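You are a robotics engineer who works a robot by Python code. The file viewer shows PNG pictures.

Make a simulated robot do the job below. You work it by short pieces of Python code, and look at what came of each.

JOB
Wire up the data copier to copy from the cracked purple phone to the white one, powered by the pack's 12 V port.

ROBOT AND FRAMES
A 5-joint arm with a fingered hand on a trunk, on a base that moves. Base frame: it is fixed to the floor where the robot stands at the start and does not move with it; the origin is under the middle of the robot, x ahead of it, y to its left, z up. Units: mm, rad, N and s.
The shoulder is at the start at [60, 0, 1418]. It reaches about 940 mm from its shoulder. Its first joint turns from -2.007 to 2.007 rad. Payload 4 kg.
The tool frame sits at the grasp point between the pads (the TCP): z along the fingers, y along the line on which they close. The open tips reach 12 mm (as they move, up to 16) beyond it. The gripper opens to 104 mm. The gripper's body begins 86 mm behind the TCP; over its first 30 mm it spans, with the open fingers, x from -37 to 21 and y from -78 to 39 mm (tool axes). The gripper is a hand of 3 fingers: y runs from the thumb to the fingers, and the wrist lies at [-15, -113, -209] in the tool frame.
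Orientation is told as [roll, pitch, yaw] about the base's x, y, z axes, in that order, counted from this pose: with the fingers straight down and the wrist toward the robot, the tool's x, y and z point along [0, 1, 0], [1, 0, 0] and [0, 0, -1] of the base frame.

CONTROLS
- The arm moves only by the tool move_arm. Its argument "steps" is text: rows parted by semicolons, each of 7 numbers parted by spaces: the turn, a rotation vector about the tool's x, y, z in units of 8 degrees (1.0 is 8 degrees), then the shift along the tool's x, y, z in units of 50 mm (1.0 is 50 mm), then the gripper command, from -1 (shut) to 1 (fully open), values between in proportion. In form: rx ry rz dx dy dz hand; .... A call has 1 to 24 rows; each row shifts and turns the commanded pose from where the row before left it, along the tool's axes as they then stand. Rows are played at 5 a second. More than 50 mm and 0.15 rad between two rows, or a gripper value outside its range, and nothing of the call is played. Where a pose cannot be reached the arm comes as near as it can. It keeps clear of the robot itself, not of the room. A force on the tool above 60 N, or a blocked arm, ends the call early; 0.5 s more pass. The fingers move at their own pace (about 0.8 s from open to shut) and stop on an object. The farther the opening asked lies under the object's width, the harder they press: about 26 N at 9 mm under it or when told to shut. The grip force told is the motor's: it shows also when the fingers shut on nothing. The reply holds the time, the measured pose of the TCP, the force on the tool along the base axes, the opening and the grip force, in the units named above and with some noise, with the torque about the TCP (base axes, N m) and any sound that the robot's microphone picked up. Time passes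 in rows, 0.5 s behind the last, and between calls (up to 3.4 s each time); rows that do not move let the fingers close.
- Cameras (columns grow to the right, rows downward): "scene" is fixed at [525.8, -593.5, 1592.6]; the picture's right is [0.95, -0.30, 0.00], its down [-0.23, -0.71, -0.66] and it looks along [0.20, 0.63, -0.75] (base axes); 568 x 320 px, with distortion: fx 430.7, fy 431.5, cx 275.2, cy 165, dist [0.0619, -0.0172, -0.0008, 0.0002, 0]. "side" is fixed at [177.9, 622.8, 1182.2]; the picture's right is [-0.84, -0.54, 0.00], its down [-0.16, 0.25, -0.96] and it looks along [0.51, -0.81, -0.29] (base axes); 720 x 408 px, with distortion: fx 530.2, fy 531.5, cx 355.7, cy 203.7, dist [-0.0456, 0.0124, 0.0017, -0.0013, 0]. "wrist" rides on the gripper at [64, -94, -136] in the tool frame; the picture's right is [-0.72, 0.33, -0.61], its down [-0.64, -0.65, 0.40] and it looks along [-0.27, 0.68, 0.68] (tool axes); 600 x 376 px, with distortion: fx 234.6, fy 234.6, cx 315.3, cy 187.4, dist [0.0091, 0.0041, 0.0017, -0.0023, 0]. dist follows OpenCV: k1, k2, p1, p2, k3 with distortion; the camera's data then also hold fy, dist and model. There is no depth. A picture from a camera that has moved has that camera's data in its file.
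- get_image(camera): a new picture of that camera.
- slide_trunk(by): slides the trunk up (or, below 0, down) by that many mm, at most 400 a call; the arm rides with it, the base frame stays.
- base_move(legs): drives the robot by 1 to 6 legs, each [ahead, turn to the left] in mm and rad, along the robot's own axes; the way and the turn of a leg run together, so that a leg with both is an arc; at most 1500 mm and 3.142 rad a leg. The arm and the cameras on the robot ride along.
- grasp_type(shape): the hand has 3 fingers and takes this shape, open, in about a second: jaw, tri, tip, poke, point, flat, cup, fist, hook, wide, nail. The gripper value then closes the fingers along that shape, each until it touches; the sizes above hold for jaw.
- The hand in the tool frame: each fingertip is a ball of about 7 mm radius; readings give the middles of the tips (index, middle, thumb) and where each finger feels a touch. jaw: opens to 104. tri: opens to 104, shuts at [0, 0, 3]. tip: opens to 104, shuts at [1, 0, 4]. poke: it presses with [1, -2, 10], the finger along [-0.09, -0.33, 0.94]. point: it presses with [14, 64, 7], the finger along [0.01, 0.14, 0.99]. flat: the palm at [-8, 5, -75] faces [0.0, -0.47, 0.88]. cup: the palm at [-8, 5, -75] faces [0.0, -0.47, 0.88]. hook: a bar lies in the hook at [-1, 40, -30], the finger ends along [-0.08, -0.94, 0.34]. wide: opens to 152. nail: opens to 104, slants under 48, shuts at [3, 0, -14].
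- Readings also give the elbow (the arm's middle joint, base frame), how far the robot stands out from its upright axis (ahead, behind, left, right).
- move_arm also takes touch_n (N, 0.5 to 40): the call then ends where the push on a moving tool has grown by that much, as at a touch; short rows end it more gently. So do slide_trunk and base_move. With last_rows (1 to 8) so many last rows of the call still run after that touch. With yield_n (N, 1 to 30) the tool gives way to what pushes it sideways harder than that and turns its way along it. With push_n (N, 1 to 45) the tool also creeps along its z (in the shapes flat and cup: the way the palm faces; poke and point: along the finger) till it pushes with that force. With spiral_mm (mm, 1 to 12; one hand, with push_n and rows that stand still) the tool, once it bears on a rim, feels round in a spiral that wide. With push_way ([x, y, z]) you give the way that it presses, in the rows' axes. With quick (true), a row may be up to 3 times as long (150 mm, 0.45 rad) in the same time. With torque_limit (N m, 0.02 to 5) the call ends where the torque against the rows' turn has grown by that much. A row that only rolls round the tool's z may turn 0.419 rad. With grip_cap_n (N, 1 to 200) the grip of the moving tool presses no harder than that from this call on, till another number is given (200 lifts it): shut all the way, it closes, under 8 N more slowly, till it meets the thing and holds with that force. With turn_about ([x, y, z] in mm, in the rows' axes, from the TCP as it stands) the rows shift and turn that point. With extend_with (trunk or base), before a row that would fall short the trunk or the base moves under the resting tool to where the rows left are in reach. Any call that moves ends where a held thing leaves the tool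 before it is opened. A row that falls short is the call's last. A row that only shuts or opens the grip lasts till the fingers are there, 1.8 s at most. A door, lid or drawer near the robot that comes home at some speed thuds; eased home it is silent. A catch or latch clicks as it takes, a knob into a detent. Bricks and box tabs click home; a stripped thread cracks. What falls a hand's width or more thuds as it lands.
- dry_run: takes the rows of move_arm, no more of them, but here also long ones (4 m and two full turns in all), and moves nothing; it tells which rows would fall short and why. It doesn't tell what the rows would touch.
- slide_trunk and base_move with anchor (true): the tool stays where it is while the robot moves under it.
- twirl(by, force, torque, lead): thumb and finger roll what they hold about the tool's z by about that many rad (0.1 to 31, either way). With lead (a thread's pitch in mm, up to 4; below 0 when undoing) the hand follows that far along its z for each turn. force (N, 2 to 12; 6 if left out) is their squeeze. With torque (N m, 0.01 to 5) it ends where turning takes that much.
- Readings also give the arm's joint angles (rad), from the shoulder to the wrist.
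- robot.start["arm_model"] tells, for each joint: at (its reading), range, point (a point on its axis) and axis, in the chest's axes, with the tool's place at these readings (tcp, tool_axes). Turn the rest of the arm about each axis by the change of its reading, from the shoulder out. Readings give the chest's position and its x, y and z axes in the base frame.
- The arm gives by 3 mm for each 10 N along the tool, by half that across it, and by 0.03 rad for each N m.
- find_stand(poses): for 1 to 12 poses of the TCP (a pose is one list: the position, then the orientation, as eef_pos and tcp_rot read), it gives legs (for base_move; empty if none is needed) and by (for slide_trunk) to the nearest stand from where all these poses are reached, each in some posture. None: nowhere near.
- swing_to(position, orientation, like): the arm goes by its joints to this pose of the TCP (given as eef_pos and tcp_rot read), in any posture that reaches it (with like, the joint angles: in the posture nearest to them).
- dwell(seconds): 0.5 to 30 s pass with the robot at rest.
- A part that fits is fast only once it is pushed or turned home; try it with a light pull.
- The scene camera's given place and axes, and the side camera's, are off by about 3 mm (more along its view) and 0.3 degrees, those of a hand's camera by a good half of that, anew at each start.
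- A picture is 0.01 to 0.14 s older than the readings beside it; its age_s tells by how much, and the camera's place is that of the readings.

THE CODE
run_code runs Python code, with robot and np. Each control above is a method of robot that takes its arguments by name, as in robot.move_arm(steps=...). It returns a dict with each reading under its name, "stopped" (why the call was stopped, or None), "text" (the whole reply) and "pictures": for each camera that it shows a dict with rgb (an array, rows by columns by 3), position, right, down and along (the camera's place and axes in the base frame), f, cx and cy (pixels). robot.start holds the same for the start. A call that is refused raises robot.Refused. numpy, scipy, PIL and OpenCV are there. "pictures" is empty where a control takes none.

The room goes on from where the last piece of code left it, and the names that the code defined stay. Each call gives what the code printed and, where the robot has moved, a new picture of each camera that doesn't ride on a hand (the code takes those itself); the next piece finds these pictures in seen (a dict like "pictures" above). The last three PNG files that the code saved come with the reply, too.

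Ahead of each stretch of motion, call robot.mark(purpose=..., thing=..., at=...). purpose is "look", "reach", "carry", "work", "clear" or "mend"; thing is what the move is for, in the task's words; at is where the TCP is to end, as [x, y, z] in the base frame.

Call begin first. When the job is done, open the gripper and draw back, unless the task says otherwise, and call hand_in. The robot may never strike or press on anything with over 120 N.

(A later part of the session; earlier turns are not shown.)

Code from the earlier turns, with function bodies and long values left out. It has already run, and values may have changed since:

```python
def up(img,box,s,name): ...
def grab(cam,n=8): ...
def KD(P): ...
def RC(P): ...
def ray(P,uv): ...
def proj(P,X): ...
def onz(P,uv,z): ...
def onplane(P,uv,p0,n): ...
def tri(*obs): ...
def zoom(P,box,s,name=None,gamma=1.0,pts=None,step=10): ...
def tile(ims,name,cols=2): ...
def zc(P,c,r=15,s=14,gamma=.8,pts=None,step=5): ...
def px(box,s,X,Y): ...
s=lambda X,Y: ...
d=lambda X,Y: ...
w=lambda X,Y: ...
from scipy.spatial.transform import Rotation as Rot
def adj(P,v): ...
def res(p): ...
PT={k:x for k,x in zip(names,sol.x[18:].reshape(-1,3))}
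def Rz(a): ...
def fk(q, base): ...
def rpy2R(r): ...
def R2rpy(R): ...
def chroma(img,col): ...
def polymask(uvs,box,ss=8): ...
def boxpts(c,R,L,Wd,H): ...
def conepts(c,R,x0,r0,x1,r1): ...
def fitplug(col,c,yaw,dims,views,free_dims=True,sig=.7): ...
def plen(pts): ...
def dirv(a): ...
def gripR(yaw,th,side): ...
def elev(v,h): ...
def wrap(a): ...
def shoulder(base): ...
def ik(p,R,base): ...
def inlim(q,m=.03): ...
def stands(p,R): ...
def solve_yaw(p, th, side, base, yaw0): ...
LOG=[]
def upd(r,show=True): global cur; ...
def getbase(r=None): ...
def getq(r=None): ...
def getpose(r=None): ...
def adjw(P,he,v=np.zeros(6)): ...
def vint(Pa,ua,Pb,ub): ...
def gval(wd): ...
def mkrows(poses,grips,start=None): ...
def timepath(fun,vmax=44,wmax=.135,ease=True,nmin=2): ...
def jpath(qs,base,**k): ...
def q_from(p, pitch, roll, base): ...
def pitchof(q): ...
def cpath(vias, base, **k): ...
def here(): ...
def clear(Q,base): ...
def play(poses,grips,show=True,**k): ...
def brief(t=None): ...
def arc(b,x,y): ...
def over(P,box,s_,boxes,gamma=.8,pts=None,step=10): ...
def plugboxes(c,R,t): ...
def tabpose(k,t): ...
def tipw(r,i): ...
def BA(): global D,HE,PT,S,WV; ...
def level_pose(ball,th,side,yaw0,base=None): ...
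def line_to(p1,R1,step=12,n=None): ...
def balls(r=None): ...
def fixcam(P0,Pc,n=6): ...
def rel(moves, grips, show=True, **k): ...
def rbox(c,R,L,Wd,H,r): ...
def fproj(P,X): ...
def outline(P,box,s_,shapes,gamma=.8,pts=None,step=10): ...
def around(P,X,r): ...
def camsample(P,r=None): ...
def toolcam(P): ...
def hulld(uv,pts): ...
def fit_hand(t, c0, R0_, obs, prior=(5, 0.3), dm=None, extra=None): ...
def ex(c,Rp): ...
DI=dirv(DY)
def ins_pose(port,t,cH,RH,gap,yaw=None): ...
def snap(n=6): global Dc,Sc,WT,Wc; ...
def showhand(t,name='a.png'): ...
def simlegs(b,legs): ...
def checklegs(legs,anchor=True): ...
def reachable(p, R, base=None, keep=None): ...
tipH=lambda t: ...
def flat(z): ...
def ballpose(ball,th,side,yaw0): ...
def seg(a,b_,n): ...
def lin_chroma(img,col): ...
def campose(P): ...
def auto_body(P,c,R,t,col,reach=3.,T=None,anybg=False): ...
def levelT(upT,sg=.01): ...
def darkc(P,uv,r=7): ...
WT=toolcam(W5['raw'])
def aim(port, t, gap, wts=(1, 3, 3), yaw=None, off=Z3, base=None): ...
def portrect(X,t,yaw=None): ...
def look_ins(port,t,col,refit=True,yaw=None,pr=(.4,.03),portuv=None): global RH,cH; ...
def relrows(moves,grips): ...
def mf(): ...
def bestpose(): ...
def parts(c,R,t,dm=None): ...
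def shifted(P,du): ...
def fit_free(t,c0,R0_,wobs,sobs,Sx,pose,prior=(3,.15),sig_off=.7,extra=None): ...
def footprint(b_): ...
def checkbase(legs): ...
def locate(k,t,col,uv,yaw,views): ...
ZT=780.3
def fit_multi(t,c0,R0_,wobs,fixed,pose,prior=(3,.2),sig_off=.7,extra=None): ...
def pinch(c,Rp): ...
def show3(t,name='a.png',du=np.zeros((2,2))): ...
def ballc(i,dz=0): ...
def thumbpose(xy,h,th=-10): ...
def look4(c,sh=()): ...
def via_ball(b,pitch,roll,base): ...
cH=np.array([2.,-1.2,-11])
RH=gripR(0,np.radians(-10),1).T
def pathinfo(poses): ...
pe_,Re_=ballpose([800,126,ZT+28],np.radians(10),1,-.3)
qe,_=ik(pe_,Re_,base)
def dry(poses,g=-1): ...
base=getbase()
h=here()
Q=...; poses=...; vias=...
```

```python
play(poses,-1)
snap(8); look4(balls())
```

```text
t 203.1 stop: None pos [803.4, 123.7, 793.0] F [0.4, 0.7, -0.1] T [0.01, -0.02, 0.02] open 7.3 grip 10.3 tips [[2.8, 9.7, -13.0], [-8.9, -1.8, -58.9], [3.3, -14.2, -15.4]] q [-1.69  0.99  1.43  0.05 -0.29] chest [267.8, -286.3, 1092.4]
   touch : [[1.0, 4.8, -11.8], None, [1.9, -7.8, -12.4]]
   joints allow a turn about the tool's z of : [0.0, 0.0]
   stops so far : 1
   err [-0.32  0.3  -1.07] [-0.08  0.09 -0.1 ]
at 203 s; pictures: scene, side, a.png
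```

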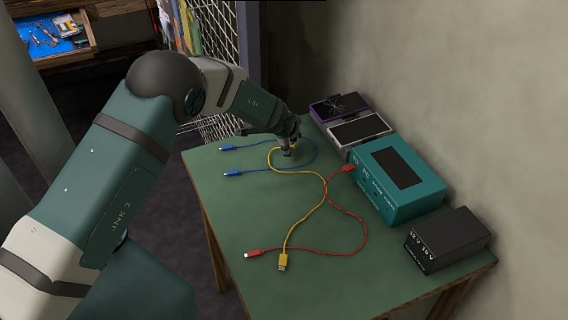

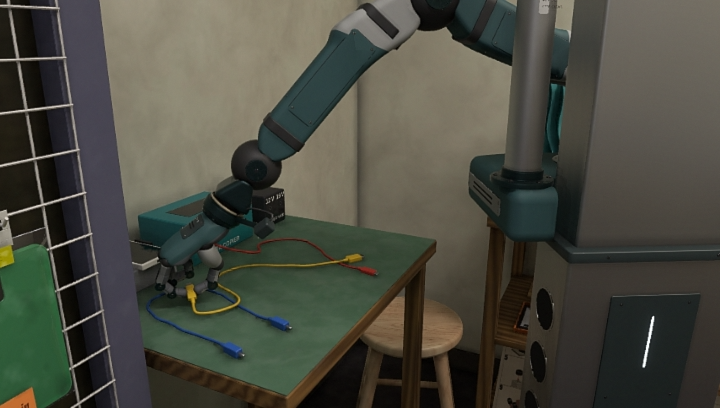

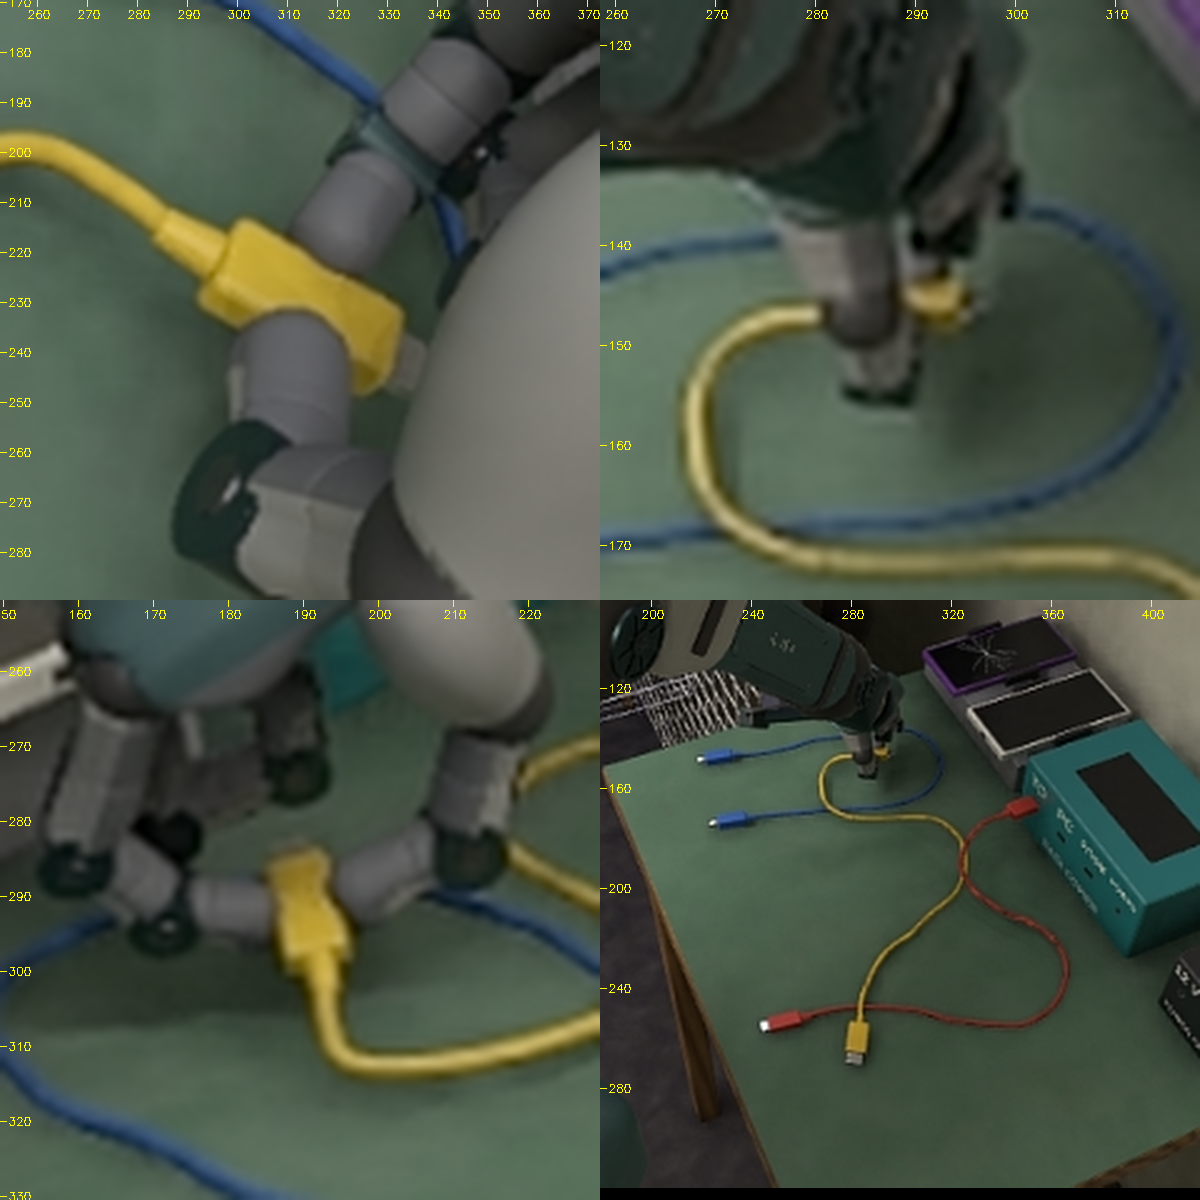

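```python
for r in LOG:
    if 'eef_pos' in r and 'nail' in str(r.get('shape')):
        p,R=getpose(r); bz=balls(r)[2]-ZT
        if bz<16: print(r['time'],'th',round(np.degrees(np.arcsin(np.hypot(R[0,2],R[1,2])))),'ytilt',round(np.degrees(np.arcsin(R[2,1]))),'ball',round(bz,1),'Fz',r['contact_force'][2],'open',r['opening'],r['grip_force'],r.get('touch'))
snap(10); cH,RH=fit_hand('C',cH,RH,[(WT,None,0,auto_body(WT,cH,RH,'C','y',4),.7)],prior=(2,.15))
cH,RH=fit_hand('C',cH,RH,[(WT,None,0,auto_body(WT,cH,RH,'C','y',3),.7),(Dc,getpose(),0,auto_body(Dc,cH,RH,'C','y',3,T=getpose()),1)],prior=(2,.15))
print(cH,np.degrees(Rot.from_matrix(getpose()[1]@RH).as_euler('ZYX'))); showhand('C')
```

```text
70.3 th 35 ytilt 0 ball 15.8 Fz -0.8 open 99.4 0.0 None
77.3 th 33 ytilt 0 ball 13.2 Fz -0.4 open 29.6 0.1 None
78.6 th 33 ytilt 0 ball 9.2 Fz 1.6 open 30.2 0.0 None
80.8 th 33 ytilt 0 ball 7.8 Fz 4.0 open 9.8 4.5 [[-0.2, 5.0, -8.6], None, [2.0, -12.9, -10.4]]
125.7 th 50 ytilt 0 ball 9.4 Fz 0.2 open 27.7 0.0 None
128.3 th 50 ytilt 0 ball 7.5 Fz 3.5 open 7.3 5.3 [[5.5, 2.0, -10.8], None, [0.9, -11.7, -8.4]]
168.1 th 50 ytilt 0 ball 11.4 Fz 0.0 open 29.2 0.0 None
169.4 th 50 ytilt 0 ball 7.8 Fz 4.0 open 28.6 0.1 [[4.2, 18.2, -6.3], None, [7.3, -16.1, -8.3]]
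170.7 th 50 ytilt 0 ball 8.8 Fz 4.2 open 14.9 0.0 [[6.5, 5.7, -6.2], None, None]
171.9 th 50 ytilt 0 ball 8.0 Fz 1.6 open 10.5 2.9 [[2.4, 2.4, -9.2], None, [3.2, -11.0, -14.7]]
187.7 th 10 ytilt 0 ball 15.6 Fz -1.0 open 102.1 0.1 None
190.0 th 10 ytilt 0 ball 9.8 Fz -0.2 open 103.9 0.0 None
192.8 th 10 ytilt 0 ball 10.3 Fz 0.4 open 26.0 0.0 None
193.9 th 10 ytilt 0 ball 6.8 Fz 1.6 open 25.9 0.0 [None, None, [-2.4, -22.6, -7.2]]
196.0 th 10 ytilt 0 ball 6.9 Fz 2.9 open 9.2 6.8 [[0.5, 6.6, -11.8], None, [3.3, -8.6, -13.0]]
fit [ 2.44 -3.42 -6.4 ] [-8.27 -4.94  0.64] sd [0.51 0.69 0.91] [3.44 2.6  1.89] rms 0.98
fit [-0.78  1.18  1.58] [2.05 0.46 0.64] sd [0.34 0.41 0.55] [3.52 2.04 1.64] rms 0.73
[  3.66  -3.44 -15.82] [-33.29 -24.29  -7.02]
at 203 s; pictures: a.png
```

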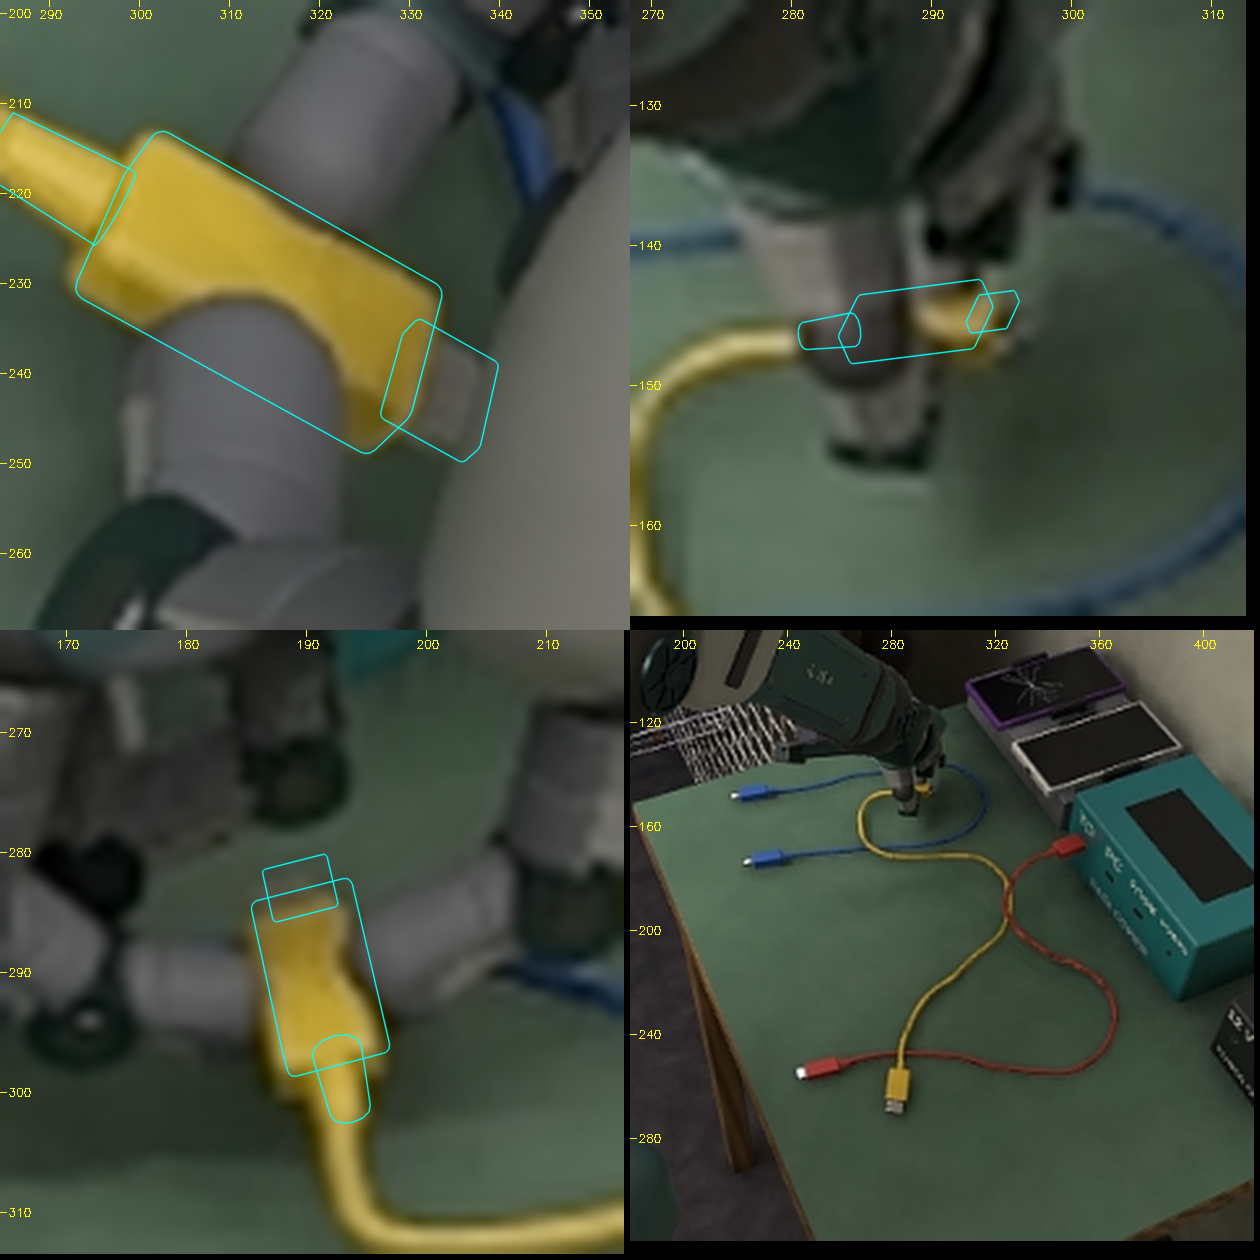

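```python
base=getbase()
ps=[ballpose([800+dx,126,ZT+hh],np.radians(th),1,-.3) for th,hh,dx in [(11,22,0),(13,17,0),(16,14,0),(20,12.5,0),(24,12,0),(28,12,0),(32,12,0)]]
if dry(ps):
    play(ps,-1,grip_cap_n=5)
    snap(8); print(balls()); look4(balls())
```

```text
dry ok
t 204.9 stop: None pos [809.5, 124.7, 781.8] F [0.4, -0.2, -0.3] T [0.03, 0.04, 0.02] open 7.4 grip 5.4 tips [[3.8, 9.5, -13.3], [-8.9, -1.9, -57.6], [3.0, -13.5, -13.9]] q [-1.71  1.01  1.54 -0.24 -0.81] chest [267.8, -286.1, 1092.4]
   touch : [[4.4, 4.9, -14.1], None, [2.5, -8.3, -12.8]]
   joints allow a turn about the tool's z of : [0.0, 0.0]
   stops so far : 1
   err [0.15 0.59 0.99] [-0.11 -0.24  0.22]
[799.17 124.72 791.49]
at 205 s; pictures: scene, side, a.png
```

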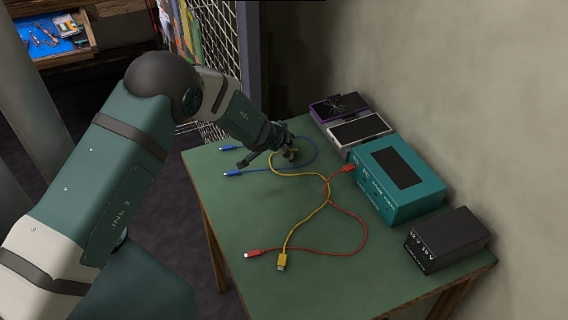

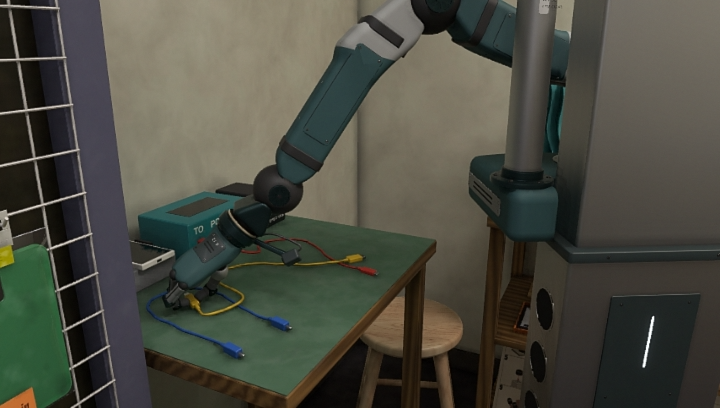

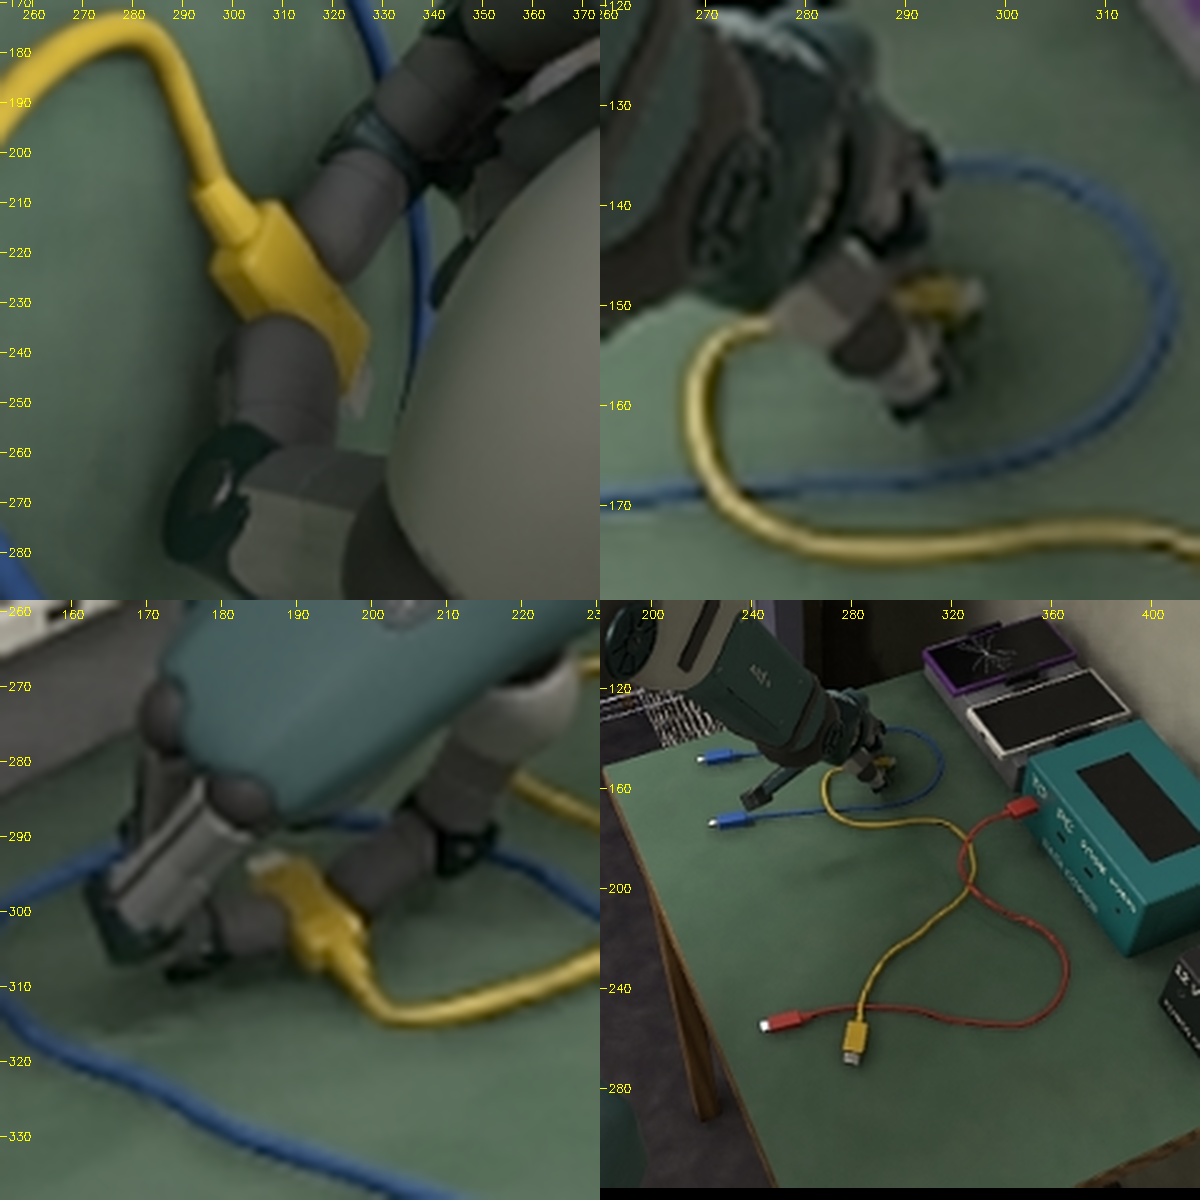

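```python
ps=[ballpose([800,126,ZT+hh],np.radians(th),1,-.3) for th,hh in [(35,11.5),(39,11),(43,10.7),(47,10.5),(50,10.3),(53,10.2)]]
print([(p+R@[64,-94,-136]).round() for p,R in ps[-1:]])
if dry(ps):
    play(ps,-1,touch_n=4)
    snap(10); print(balls()); look4(balls())
```

```text
[array([667.,  30., 814.])]
dry ok
t 206.9 stop: None pos [813.1, 125.8, 783.3] F [1.0, 0.4, 1.1] T [0.02, 0.05, -0.04] open 7.4 grip 5.3 tips [[3.4, 10.1, -14.5], [-8.9, -1.9, -57.6], [3.0, -13.5, -13.9]] q [-1.72  1.05  1.66 -0.64 -1.14] chest [267.7, -286.2, 1092.4]
   touch : [[4.0, 5.1, -15.2], None, [1.5, -8.8, -11.7]]
   joints allow a turn about the tool's z of : [0.0, 0.0]
   stops so far : 1
   err [ 0.08 -0.41  0.11] [ 0.17  0.23 -0.23]
[799.88 123.92 789.34]
at 207 s; pictures: scene, side, a.png
```

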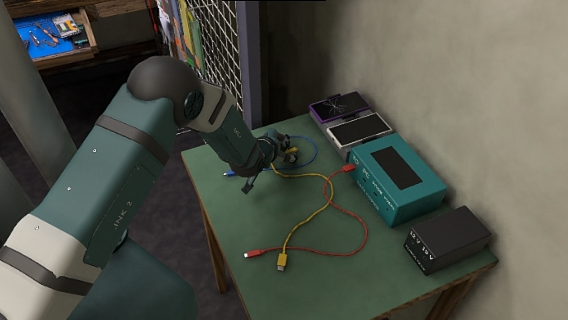

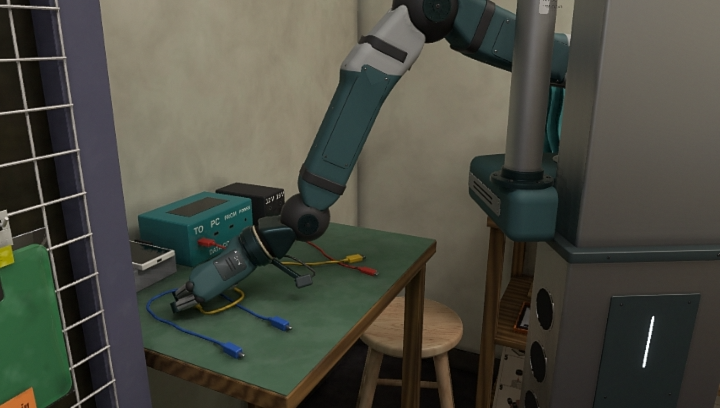

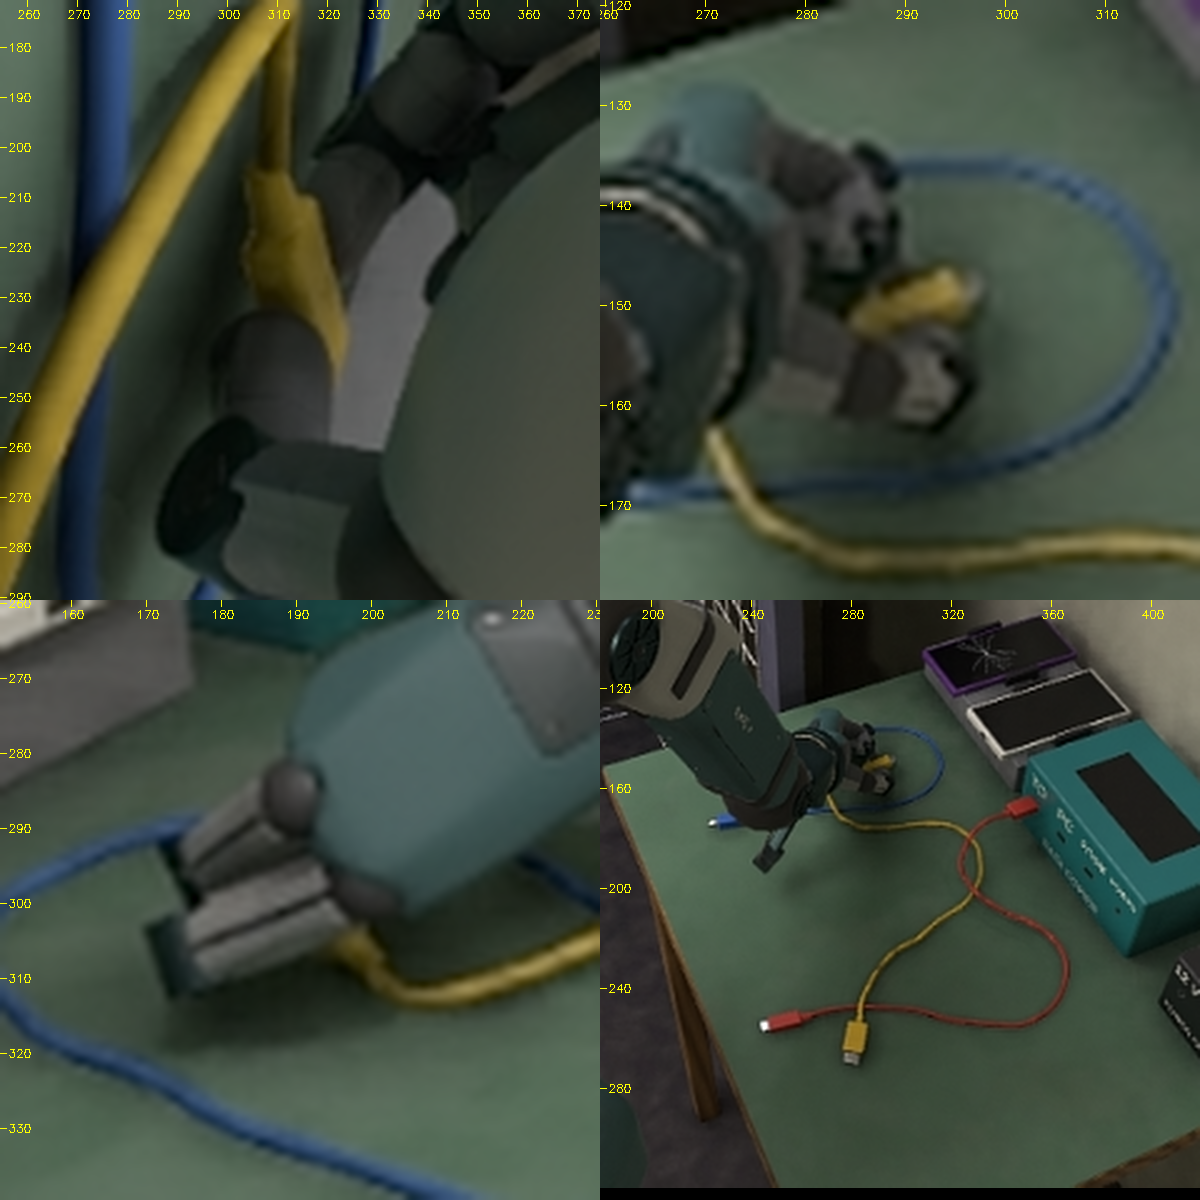

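```python
snap(16)
cH=np.array([3.3,-1.8,-13.]); RH=gripR(0,np.radians(44),1).T
for it in range(2):
    T=getpose()
    ob=[(WT,None,0,auto_body(WT,cH,RH,'C','y',3),.7),(Sc,T,0,auto_body(Sc,cH,RH,'C','y',2,T=T),1)]
    print([len(o[3]) for o in ob]); ob=[o for o in ob if len(o[3])>2]
    cH,RH=fit_hand('C',cH,RH,ob,prior=(1.5,.12))
print(cH,np.degrees(Rot.from_matrix(getpose()[1]@RH).as_euler('ZYX')))
p,R=getpose(); pa=parts(p+R@cH,R@RH,'C'); c=p+R@cH
tile([outline(WT,around(WT,cH,35),9,parts(cH,RH,'C'),gamma=.55),zoom(WT,around(WT,cH,35),9,gamma=.55),outline(Sc,around(Sc,c,15),21,pa,gamma=.6,step=5),outline(Dc,around(Dc,c,21),15,pa,gamma=.6)],'a.png',2)
```

```text
[4, 9]
fit [-0.53  1.61 -0.12] [ 1.61 -3.31 -3.78] sd [0.72 0.85 0.95] [6.22 3.53 5.16] rms 0.54
[3, 9]
fit [-0.47  0.26  0.31] [-4.47 -0.97 -1.73] sd [0.68 0.87 0.99] [4.94 4.73 5.27] rms 0.39
[  2.3    0.07 -12.81] [ -5.03 -12.95  -1.6 ]
at 207 s; pictures: a.png
```

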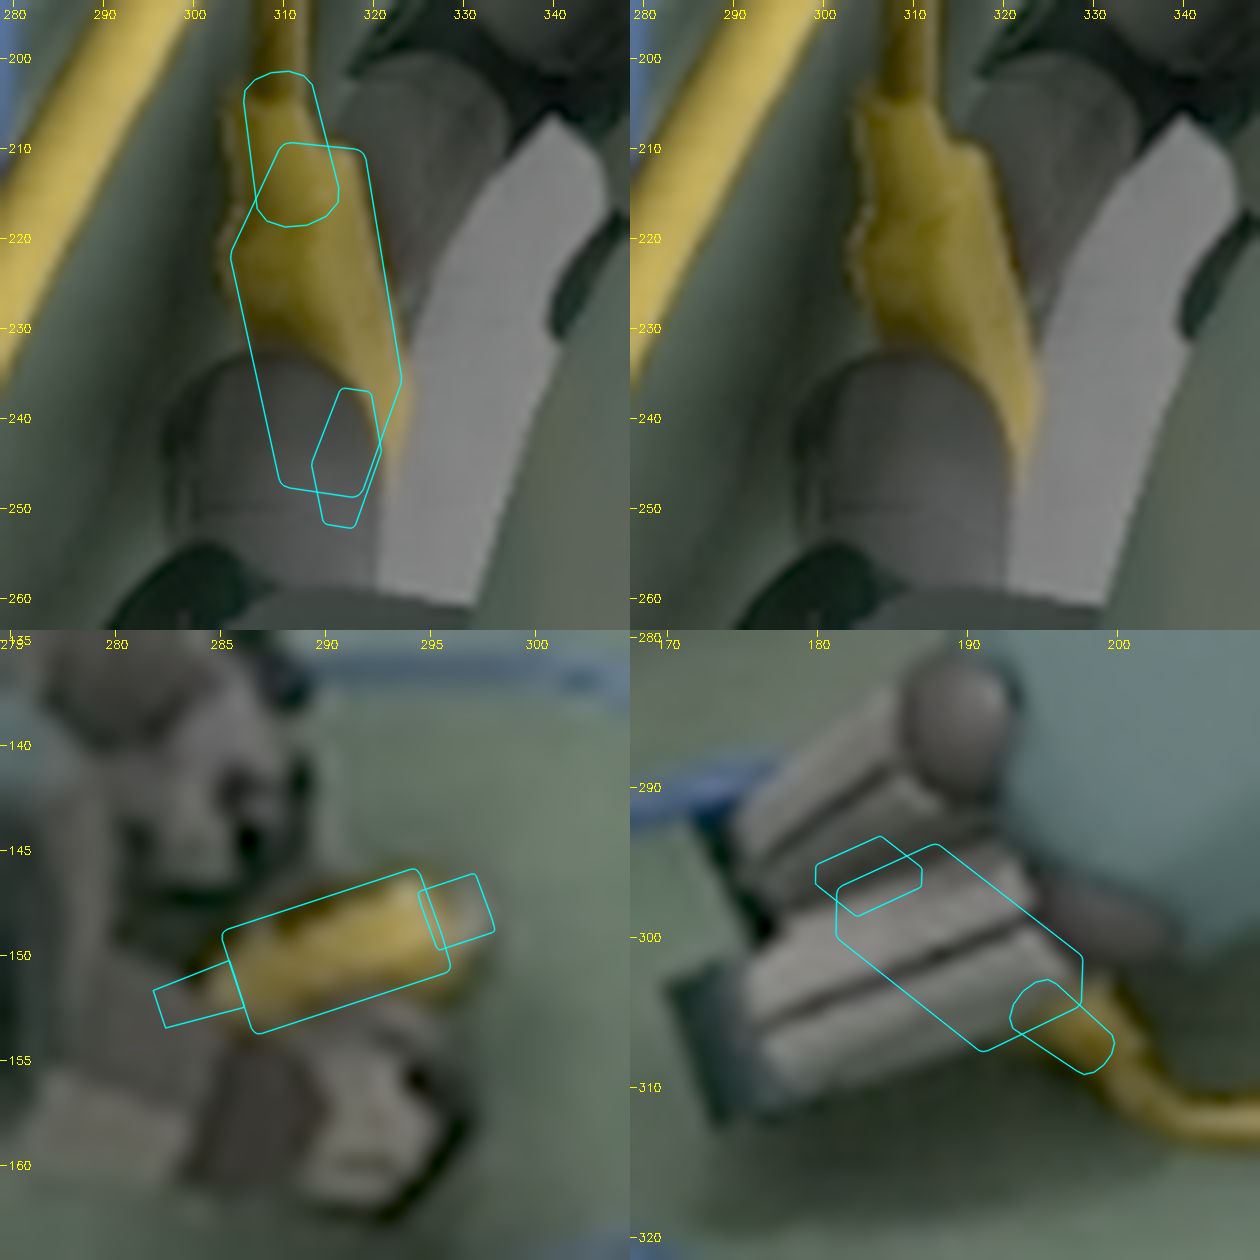

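```python
p,R=getpose(); cp=p+R@[64,-94,-136]
pts=np.array([cp,[cp[0],cp[1],ZT]])
tile([zoom(Dc,around(Dc,cp,60),6,gamma=.7,pts=fproj(Dc,pts)),zoom(Sc,around(Sc,cp,45),8,gamma=.7,pts=fproj(Sc,pts))],'a.png',2)
for th in (55,57,58,60):
    p_,R_=ballpose([800,126,ZT+8.7],np.radians(th),1,-.3); print(th,(p_+R_@[64,-94,-136]).round()-[0,0,ZT],ik(p_,R_,base)[0])
```

```text
55 [668.   28.   27.7] [-1.73  1.06  1.66 -0.68 -1.17]
57 [669.   26.   22.7] [-1.73  1.07  1.67 -0.72 -1.2 ]
58 [669.   26.   20.7] [-1.73  1.08  1.67 -0.74 -1.21]
60 [670.   24.   15.7] [-1.73  1.09  1.68 -0.78 -1.24]
at 207 s; pictures: a.png
```

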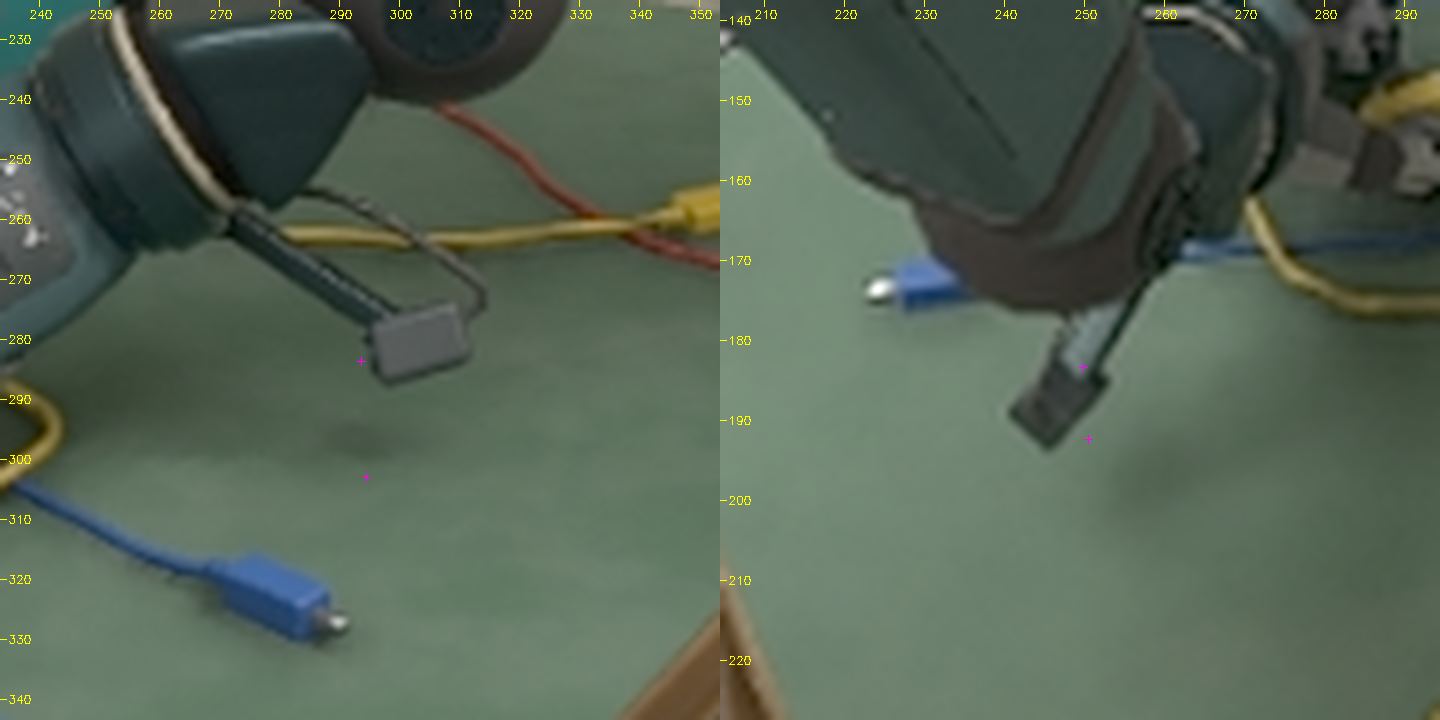

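```python
ps=[ballpose([800+dx,126+dy,ZT+hh],np.radians(th),1,-.3) for th,hh,dx,dy in [(55,9.8,0,1),(57,9.5,1,3),(59,9.2,2,5)]]
if dry(ps):
    play(ps,-1,touch_n=3)
    snap(16); print(balls())
    RH=RH@Rot.from_euler('y',7,degrees=True).as_matrix()
    def show4(t='C'):
        p,R=getpose(); pa=parts(p+R@cH,R@RH,t); c=p+R@cH
        tile([outline(WT,around(WT,cH,35),9,parts(cH,RH,t),gamma=.55),zoom(WT,around(WT,cH,35),9,gamma=.55),outline(Sc,around(Sc,c,15),21,pa,gamma=.6,step=5),outline(Dc,around(Dc,c,21),15,pa,gamma=.6)],'a.png',2)
    print(np.degrees(Rot.from_matrix(getpose()[1]@RH).as_euler('ZYX'))); show4()
```

```text
dry ok
t 208.1 stop: None pos [815.7, 132.0, 784.0] F [-0.6, -0.6, 0.8] T [-0.01, 0.05, 0.0] open 7.3 grip 4.7 tips [[2.8, 10.2, -12.6], [-8.7, -2.4, -57.2], [2.1, -14.0, -14.8]] q [-1.73  1.09  1.65 -0.75 -1.23] chest [267.7, -286.3, 1092.4]
   touch : [[2.9, 5.0, -14.8], None, [1.5, -7.8, -10.3]]
   joints allow a turn about the tool's z of : [0.0, 0.0]
   stops so far : 1
   err [0.01 0.21 0.41] [-0.05 -0.19  0.09]
[802.81 129.34 788.92]
[ -2.61 -12.36  -1.13]
at 208 s; pictures: scene, side, a.png
```

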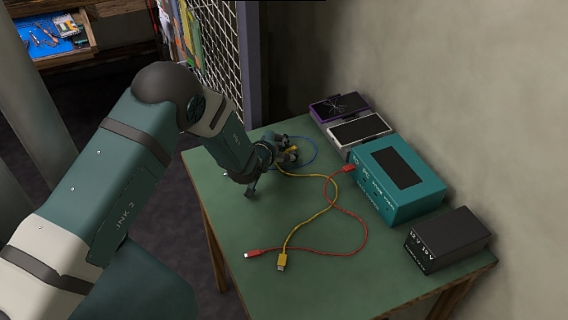

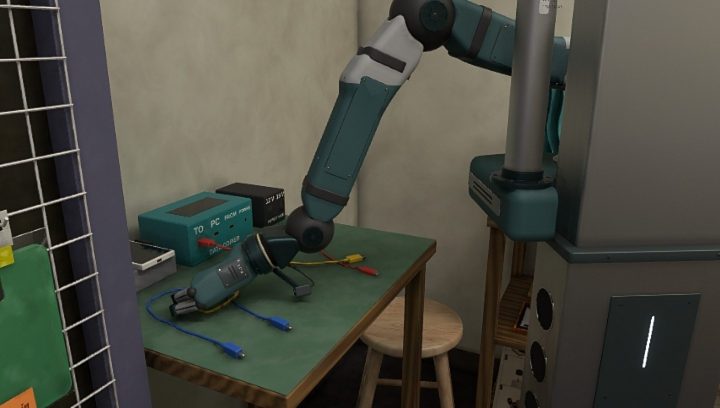

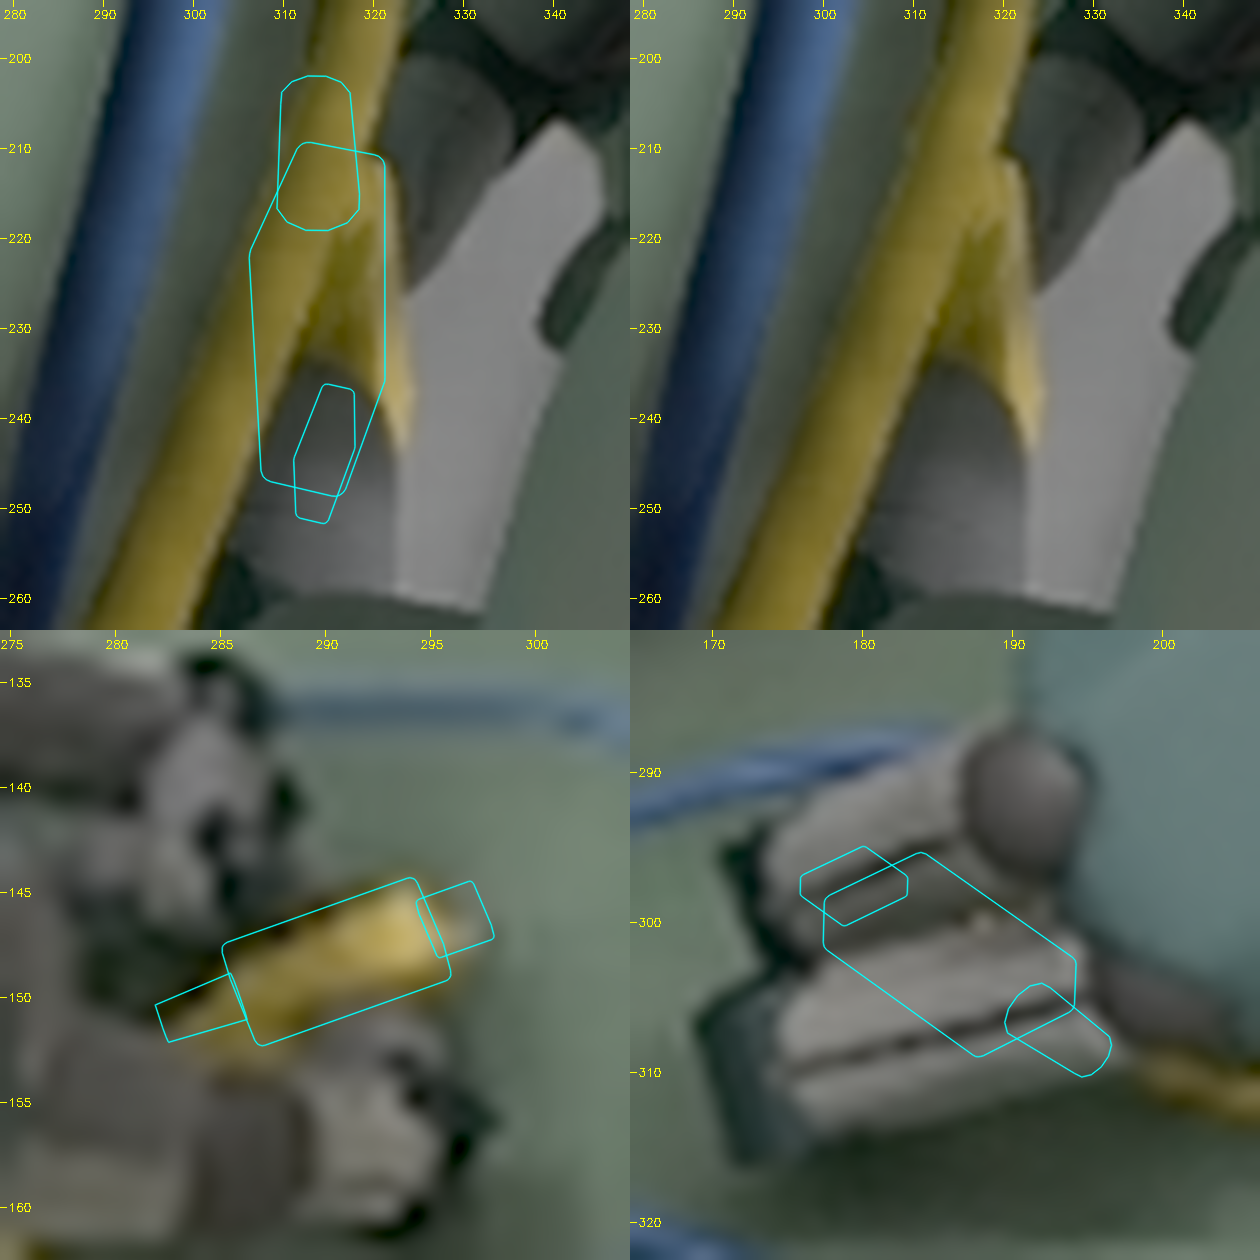

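```python
base=getbase()
Bh=PT['purple']-(19.3+16)*DI+[0,1.5,-2]
Ph=ballpose(Bh,np.radians(51),1,0); qh,_=ik(*Ph,base); print(Ph[0],qh,np.degrees(Rot.from_matrix(Ph[1]@RH).as_euler('ZYX')))
P1=ballpose([806,134,ZT+22],np.radians(56),1,0); q1_,_=ik(*P1,base)
P2=ballpose([832,170,ZT+41],np.radians(52),1,0); q2_,_=ik(*P2,base)
poses,Q=cpath([here(),(P1[0],pitchof(q1_),q1_[4]),(P2[0],pitchof(q2_),q2_[4]),(Ph[0],pitchof(qh),qh[4])],base,vmax=14,wmax=.05)
print(len(poses),clear(Q,base))
if dry(poses):
    robot.mark(purpose='carry',thing='yellow cable USB-C plug',at=Ph[0].round().tolist())
    play(poses+[poses[-1]],-1,grip_cap_n=12)
    snap(16); print(np.degrees(Rot.from_matrix(getpose()[1]@RH).as_euler('ZYX'))); show4()
```

```text
[871.3  194.76 815.2 ] [-1.74  1.14  1.27 -0.32 -1.12] [-5.17 -4.21 -1.93]
9 (61, 'lim', array([0.22, 1.35, 0.91, 1.29, 1.79]))
dry ok
t 210.3 stop: None pos [872.5, 195.2, 815.2] F [0.4, -0.2, -0.1] T [-0.03, -0.01, -0.02] open 6.1 grip 11.8 tips [[4.6, 8.5, -12.7], [-9.3, -1.8, -58.0], [3.2, -13.2, -16.3]] q [-1.73  1.15  1.26 -0.31 -1.12] chest [267.7, -286.2, 1092.4]
   touch : [[4.3, 4.8, -13.8], None, [3.1, -8.0, -14.0]]
   joints allow a turn about the tool's z of : [0.0, 0.0]
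   stops so far : 1
   err [ 1.2   0.44 -0.  ] [-0.06  0.06 -0.08]
[-5.24 -4.16 -1.99]
at 210 s; pictures: scene, side, a.png
```

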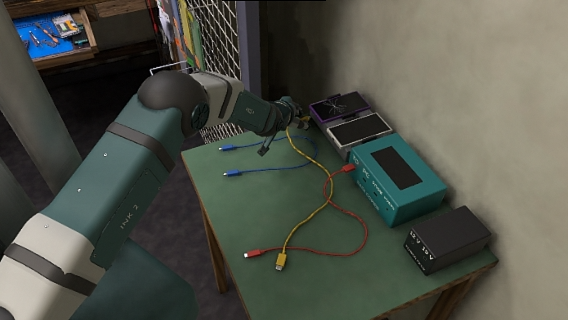

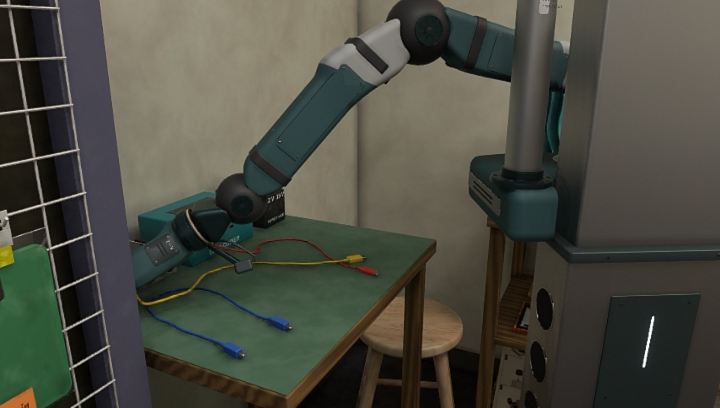

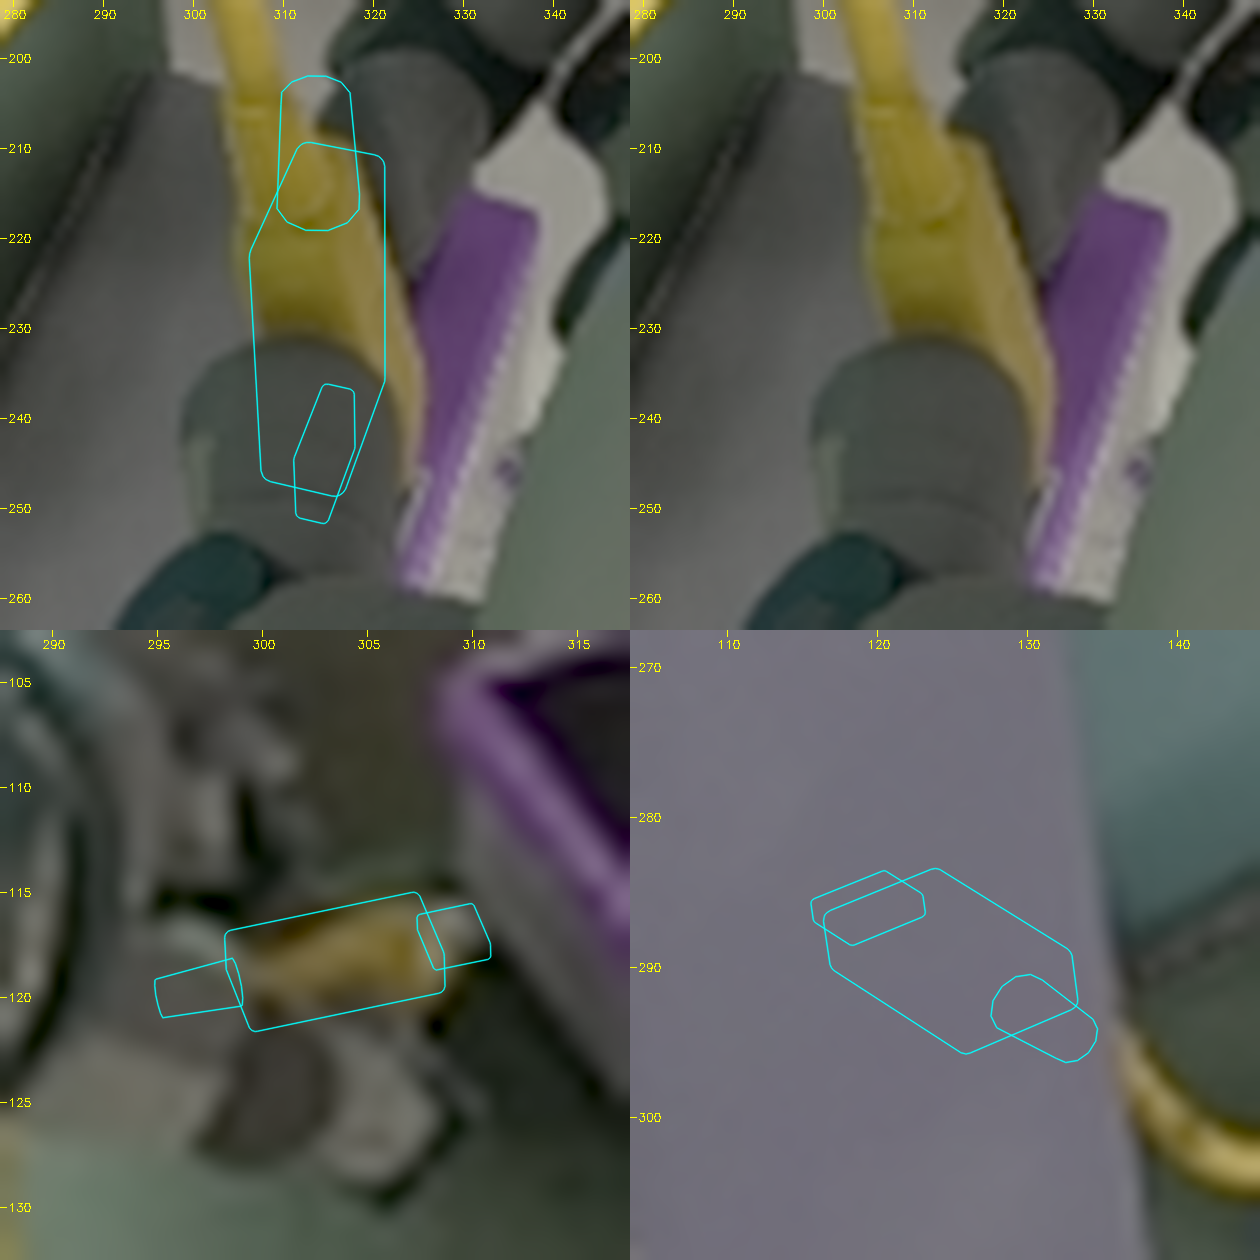

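```python
snap(30)
print(around(WT,cH,35))
Ww=WT['f32']
def yel(img): return (img[...,0]+img[...,1]-2*img[...,2])/(img.sum(-1)+30)
box=(295,195,340,255)
a=zoom(WT,box,16,gamma=.6,step=5)
Yp=dict(WT); yy=np.clip(yel(Ww)*300,0,255); Yp['f32']=np.dstack([yy]*3).astype(np.float32)
g=Ww.mean(-1); Gp=dict(WT); Gp['f32']=np.dstack([np.clip((g-15)*3,0,255)]*3).astype(np.float32)
tile([a,zoom(Gp,box,16,step=5)],'a.png',2)
tile([zoom(Sc,(292,100,328,132),24,gamma=.6,step=2)],'b.png',1)
```

```text
(279, 194, 349, 264)
at 210 s; pictures: a.png, b.png
```

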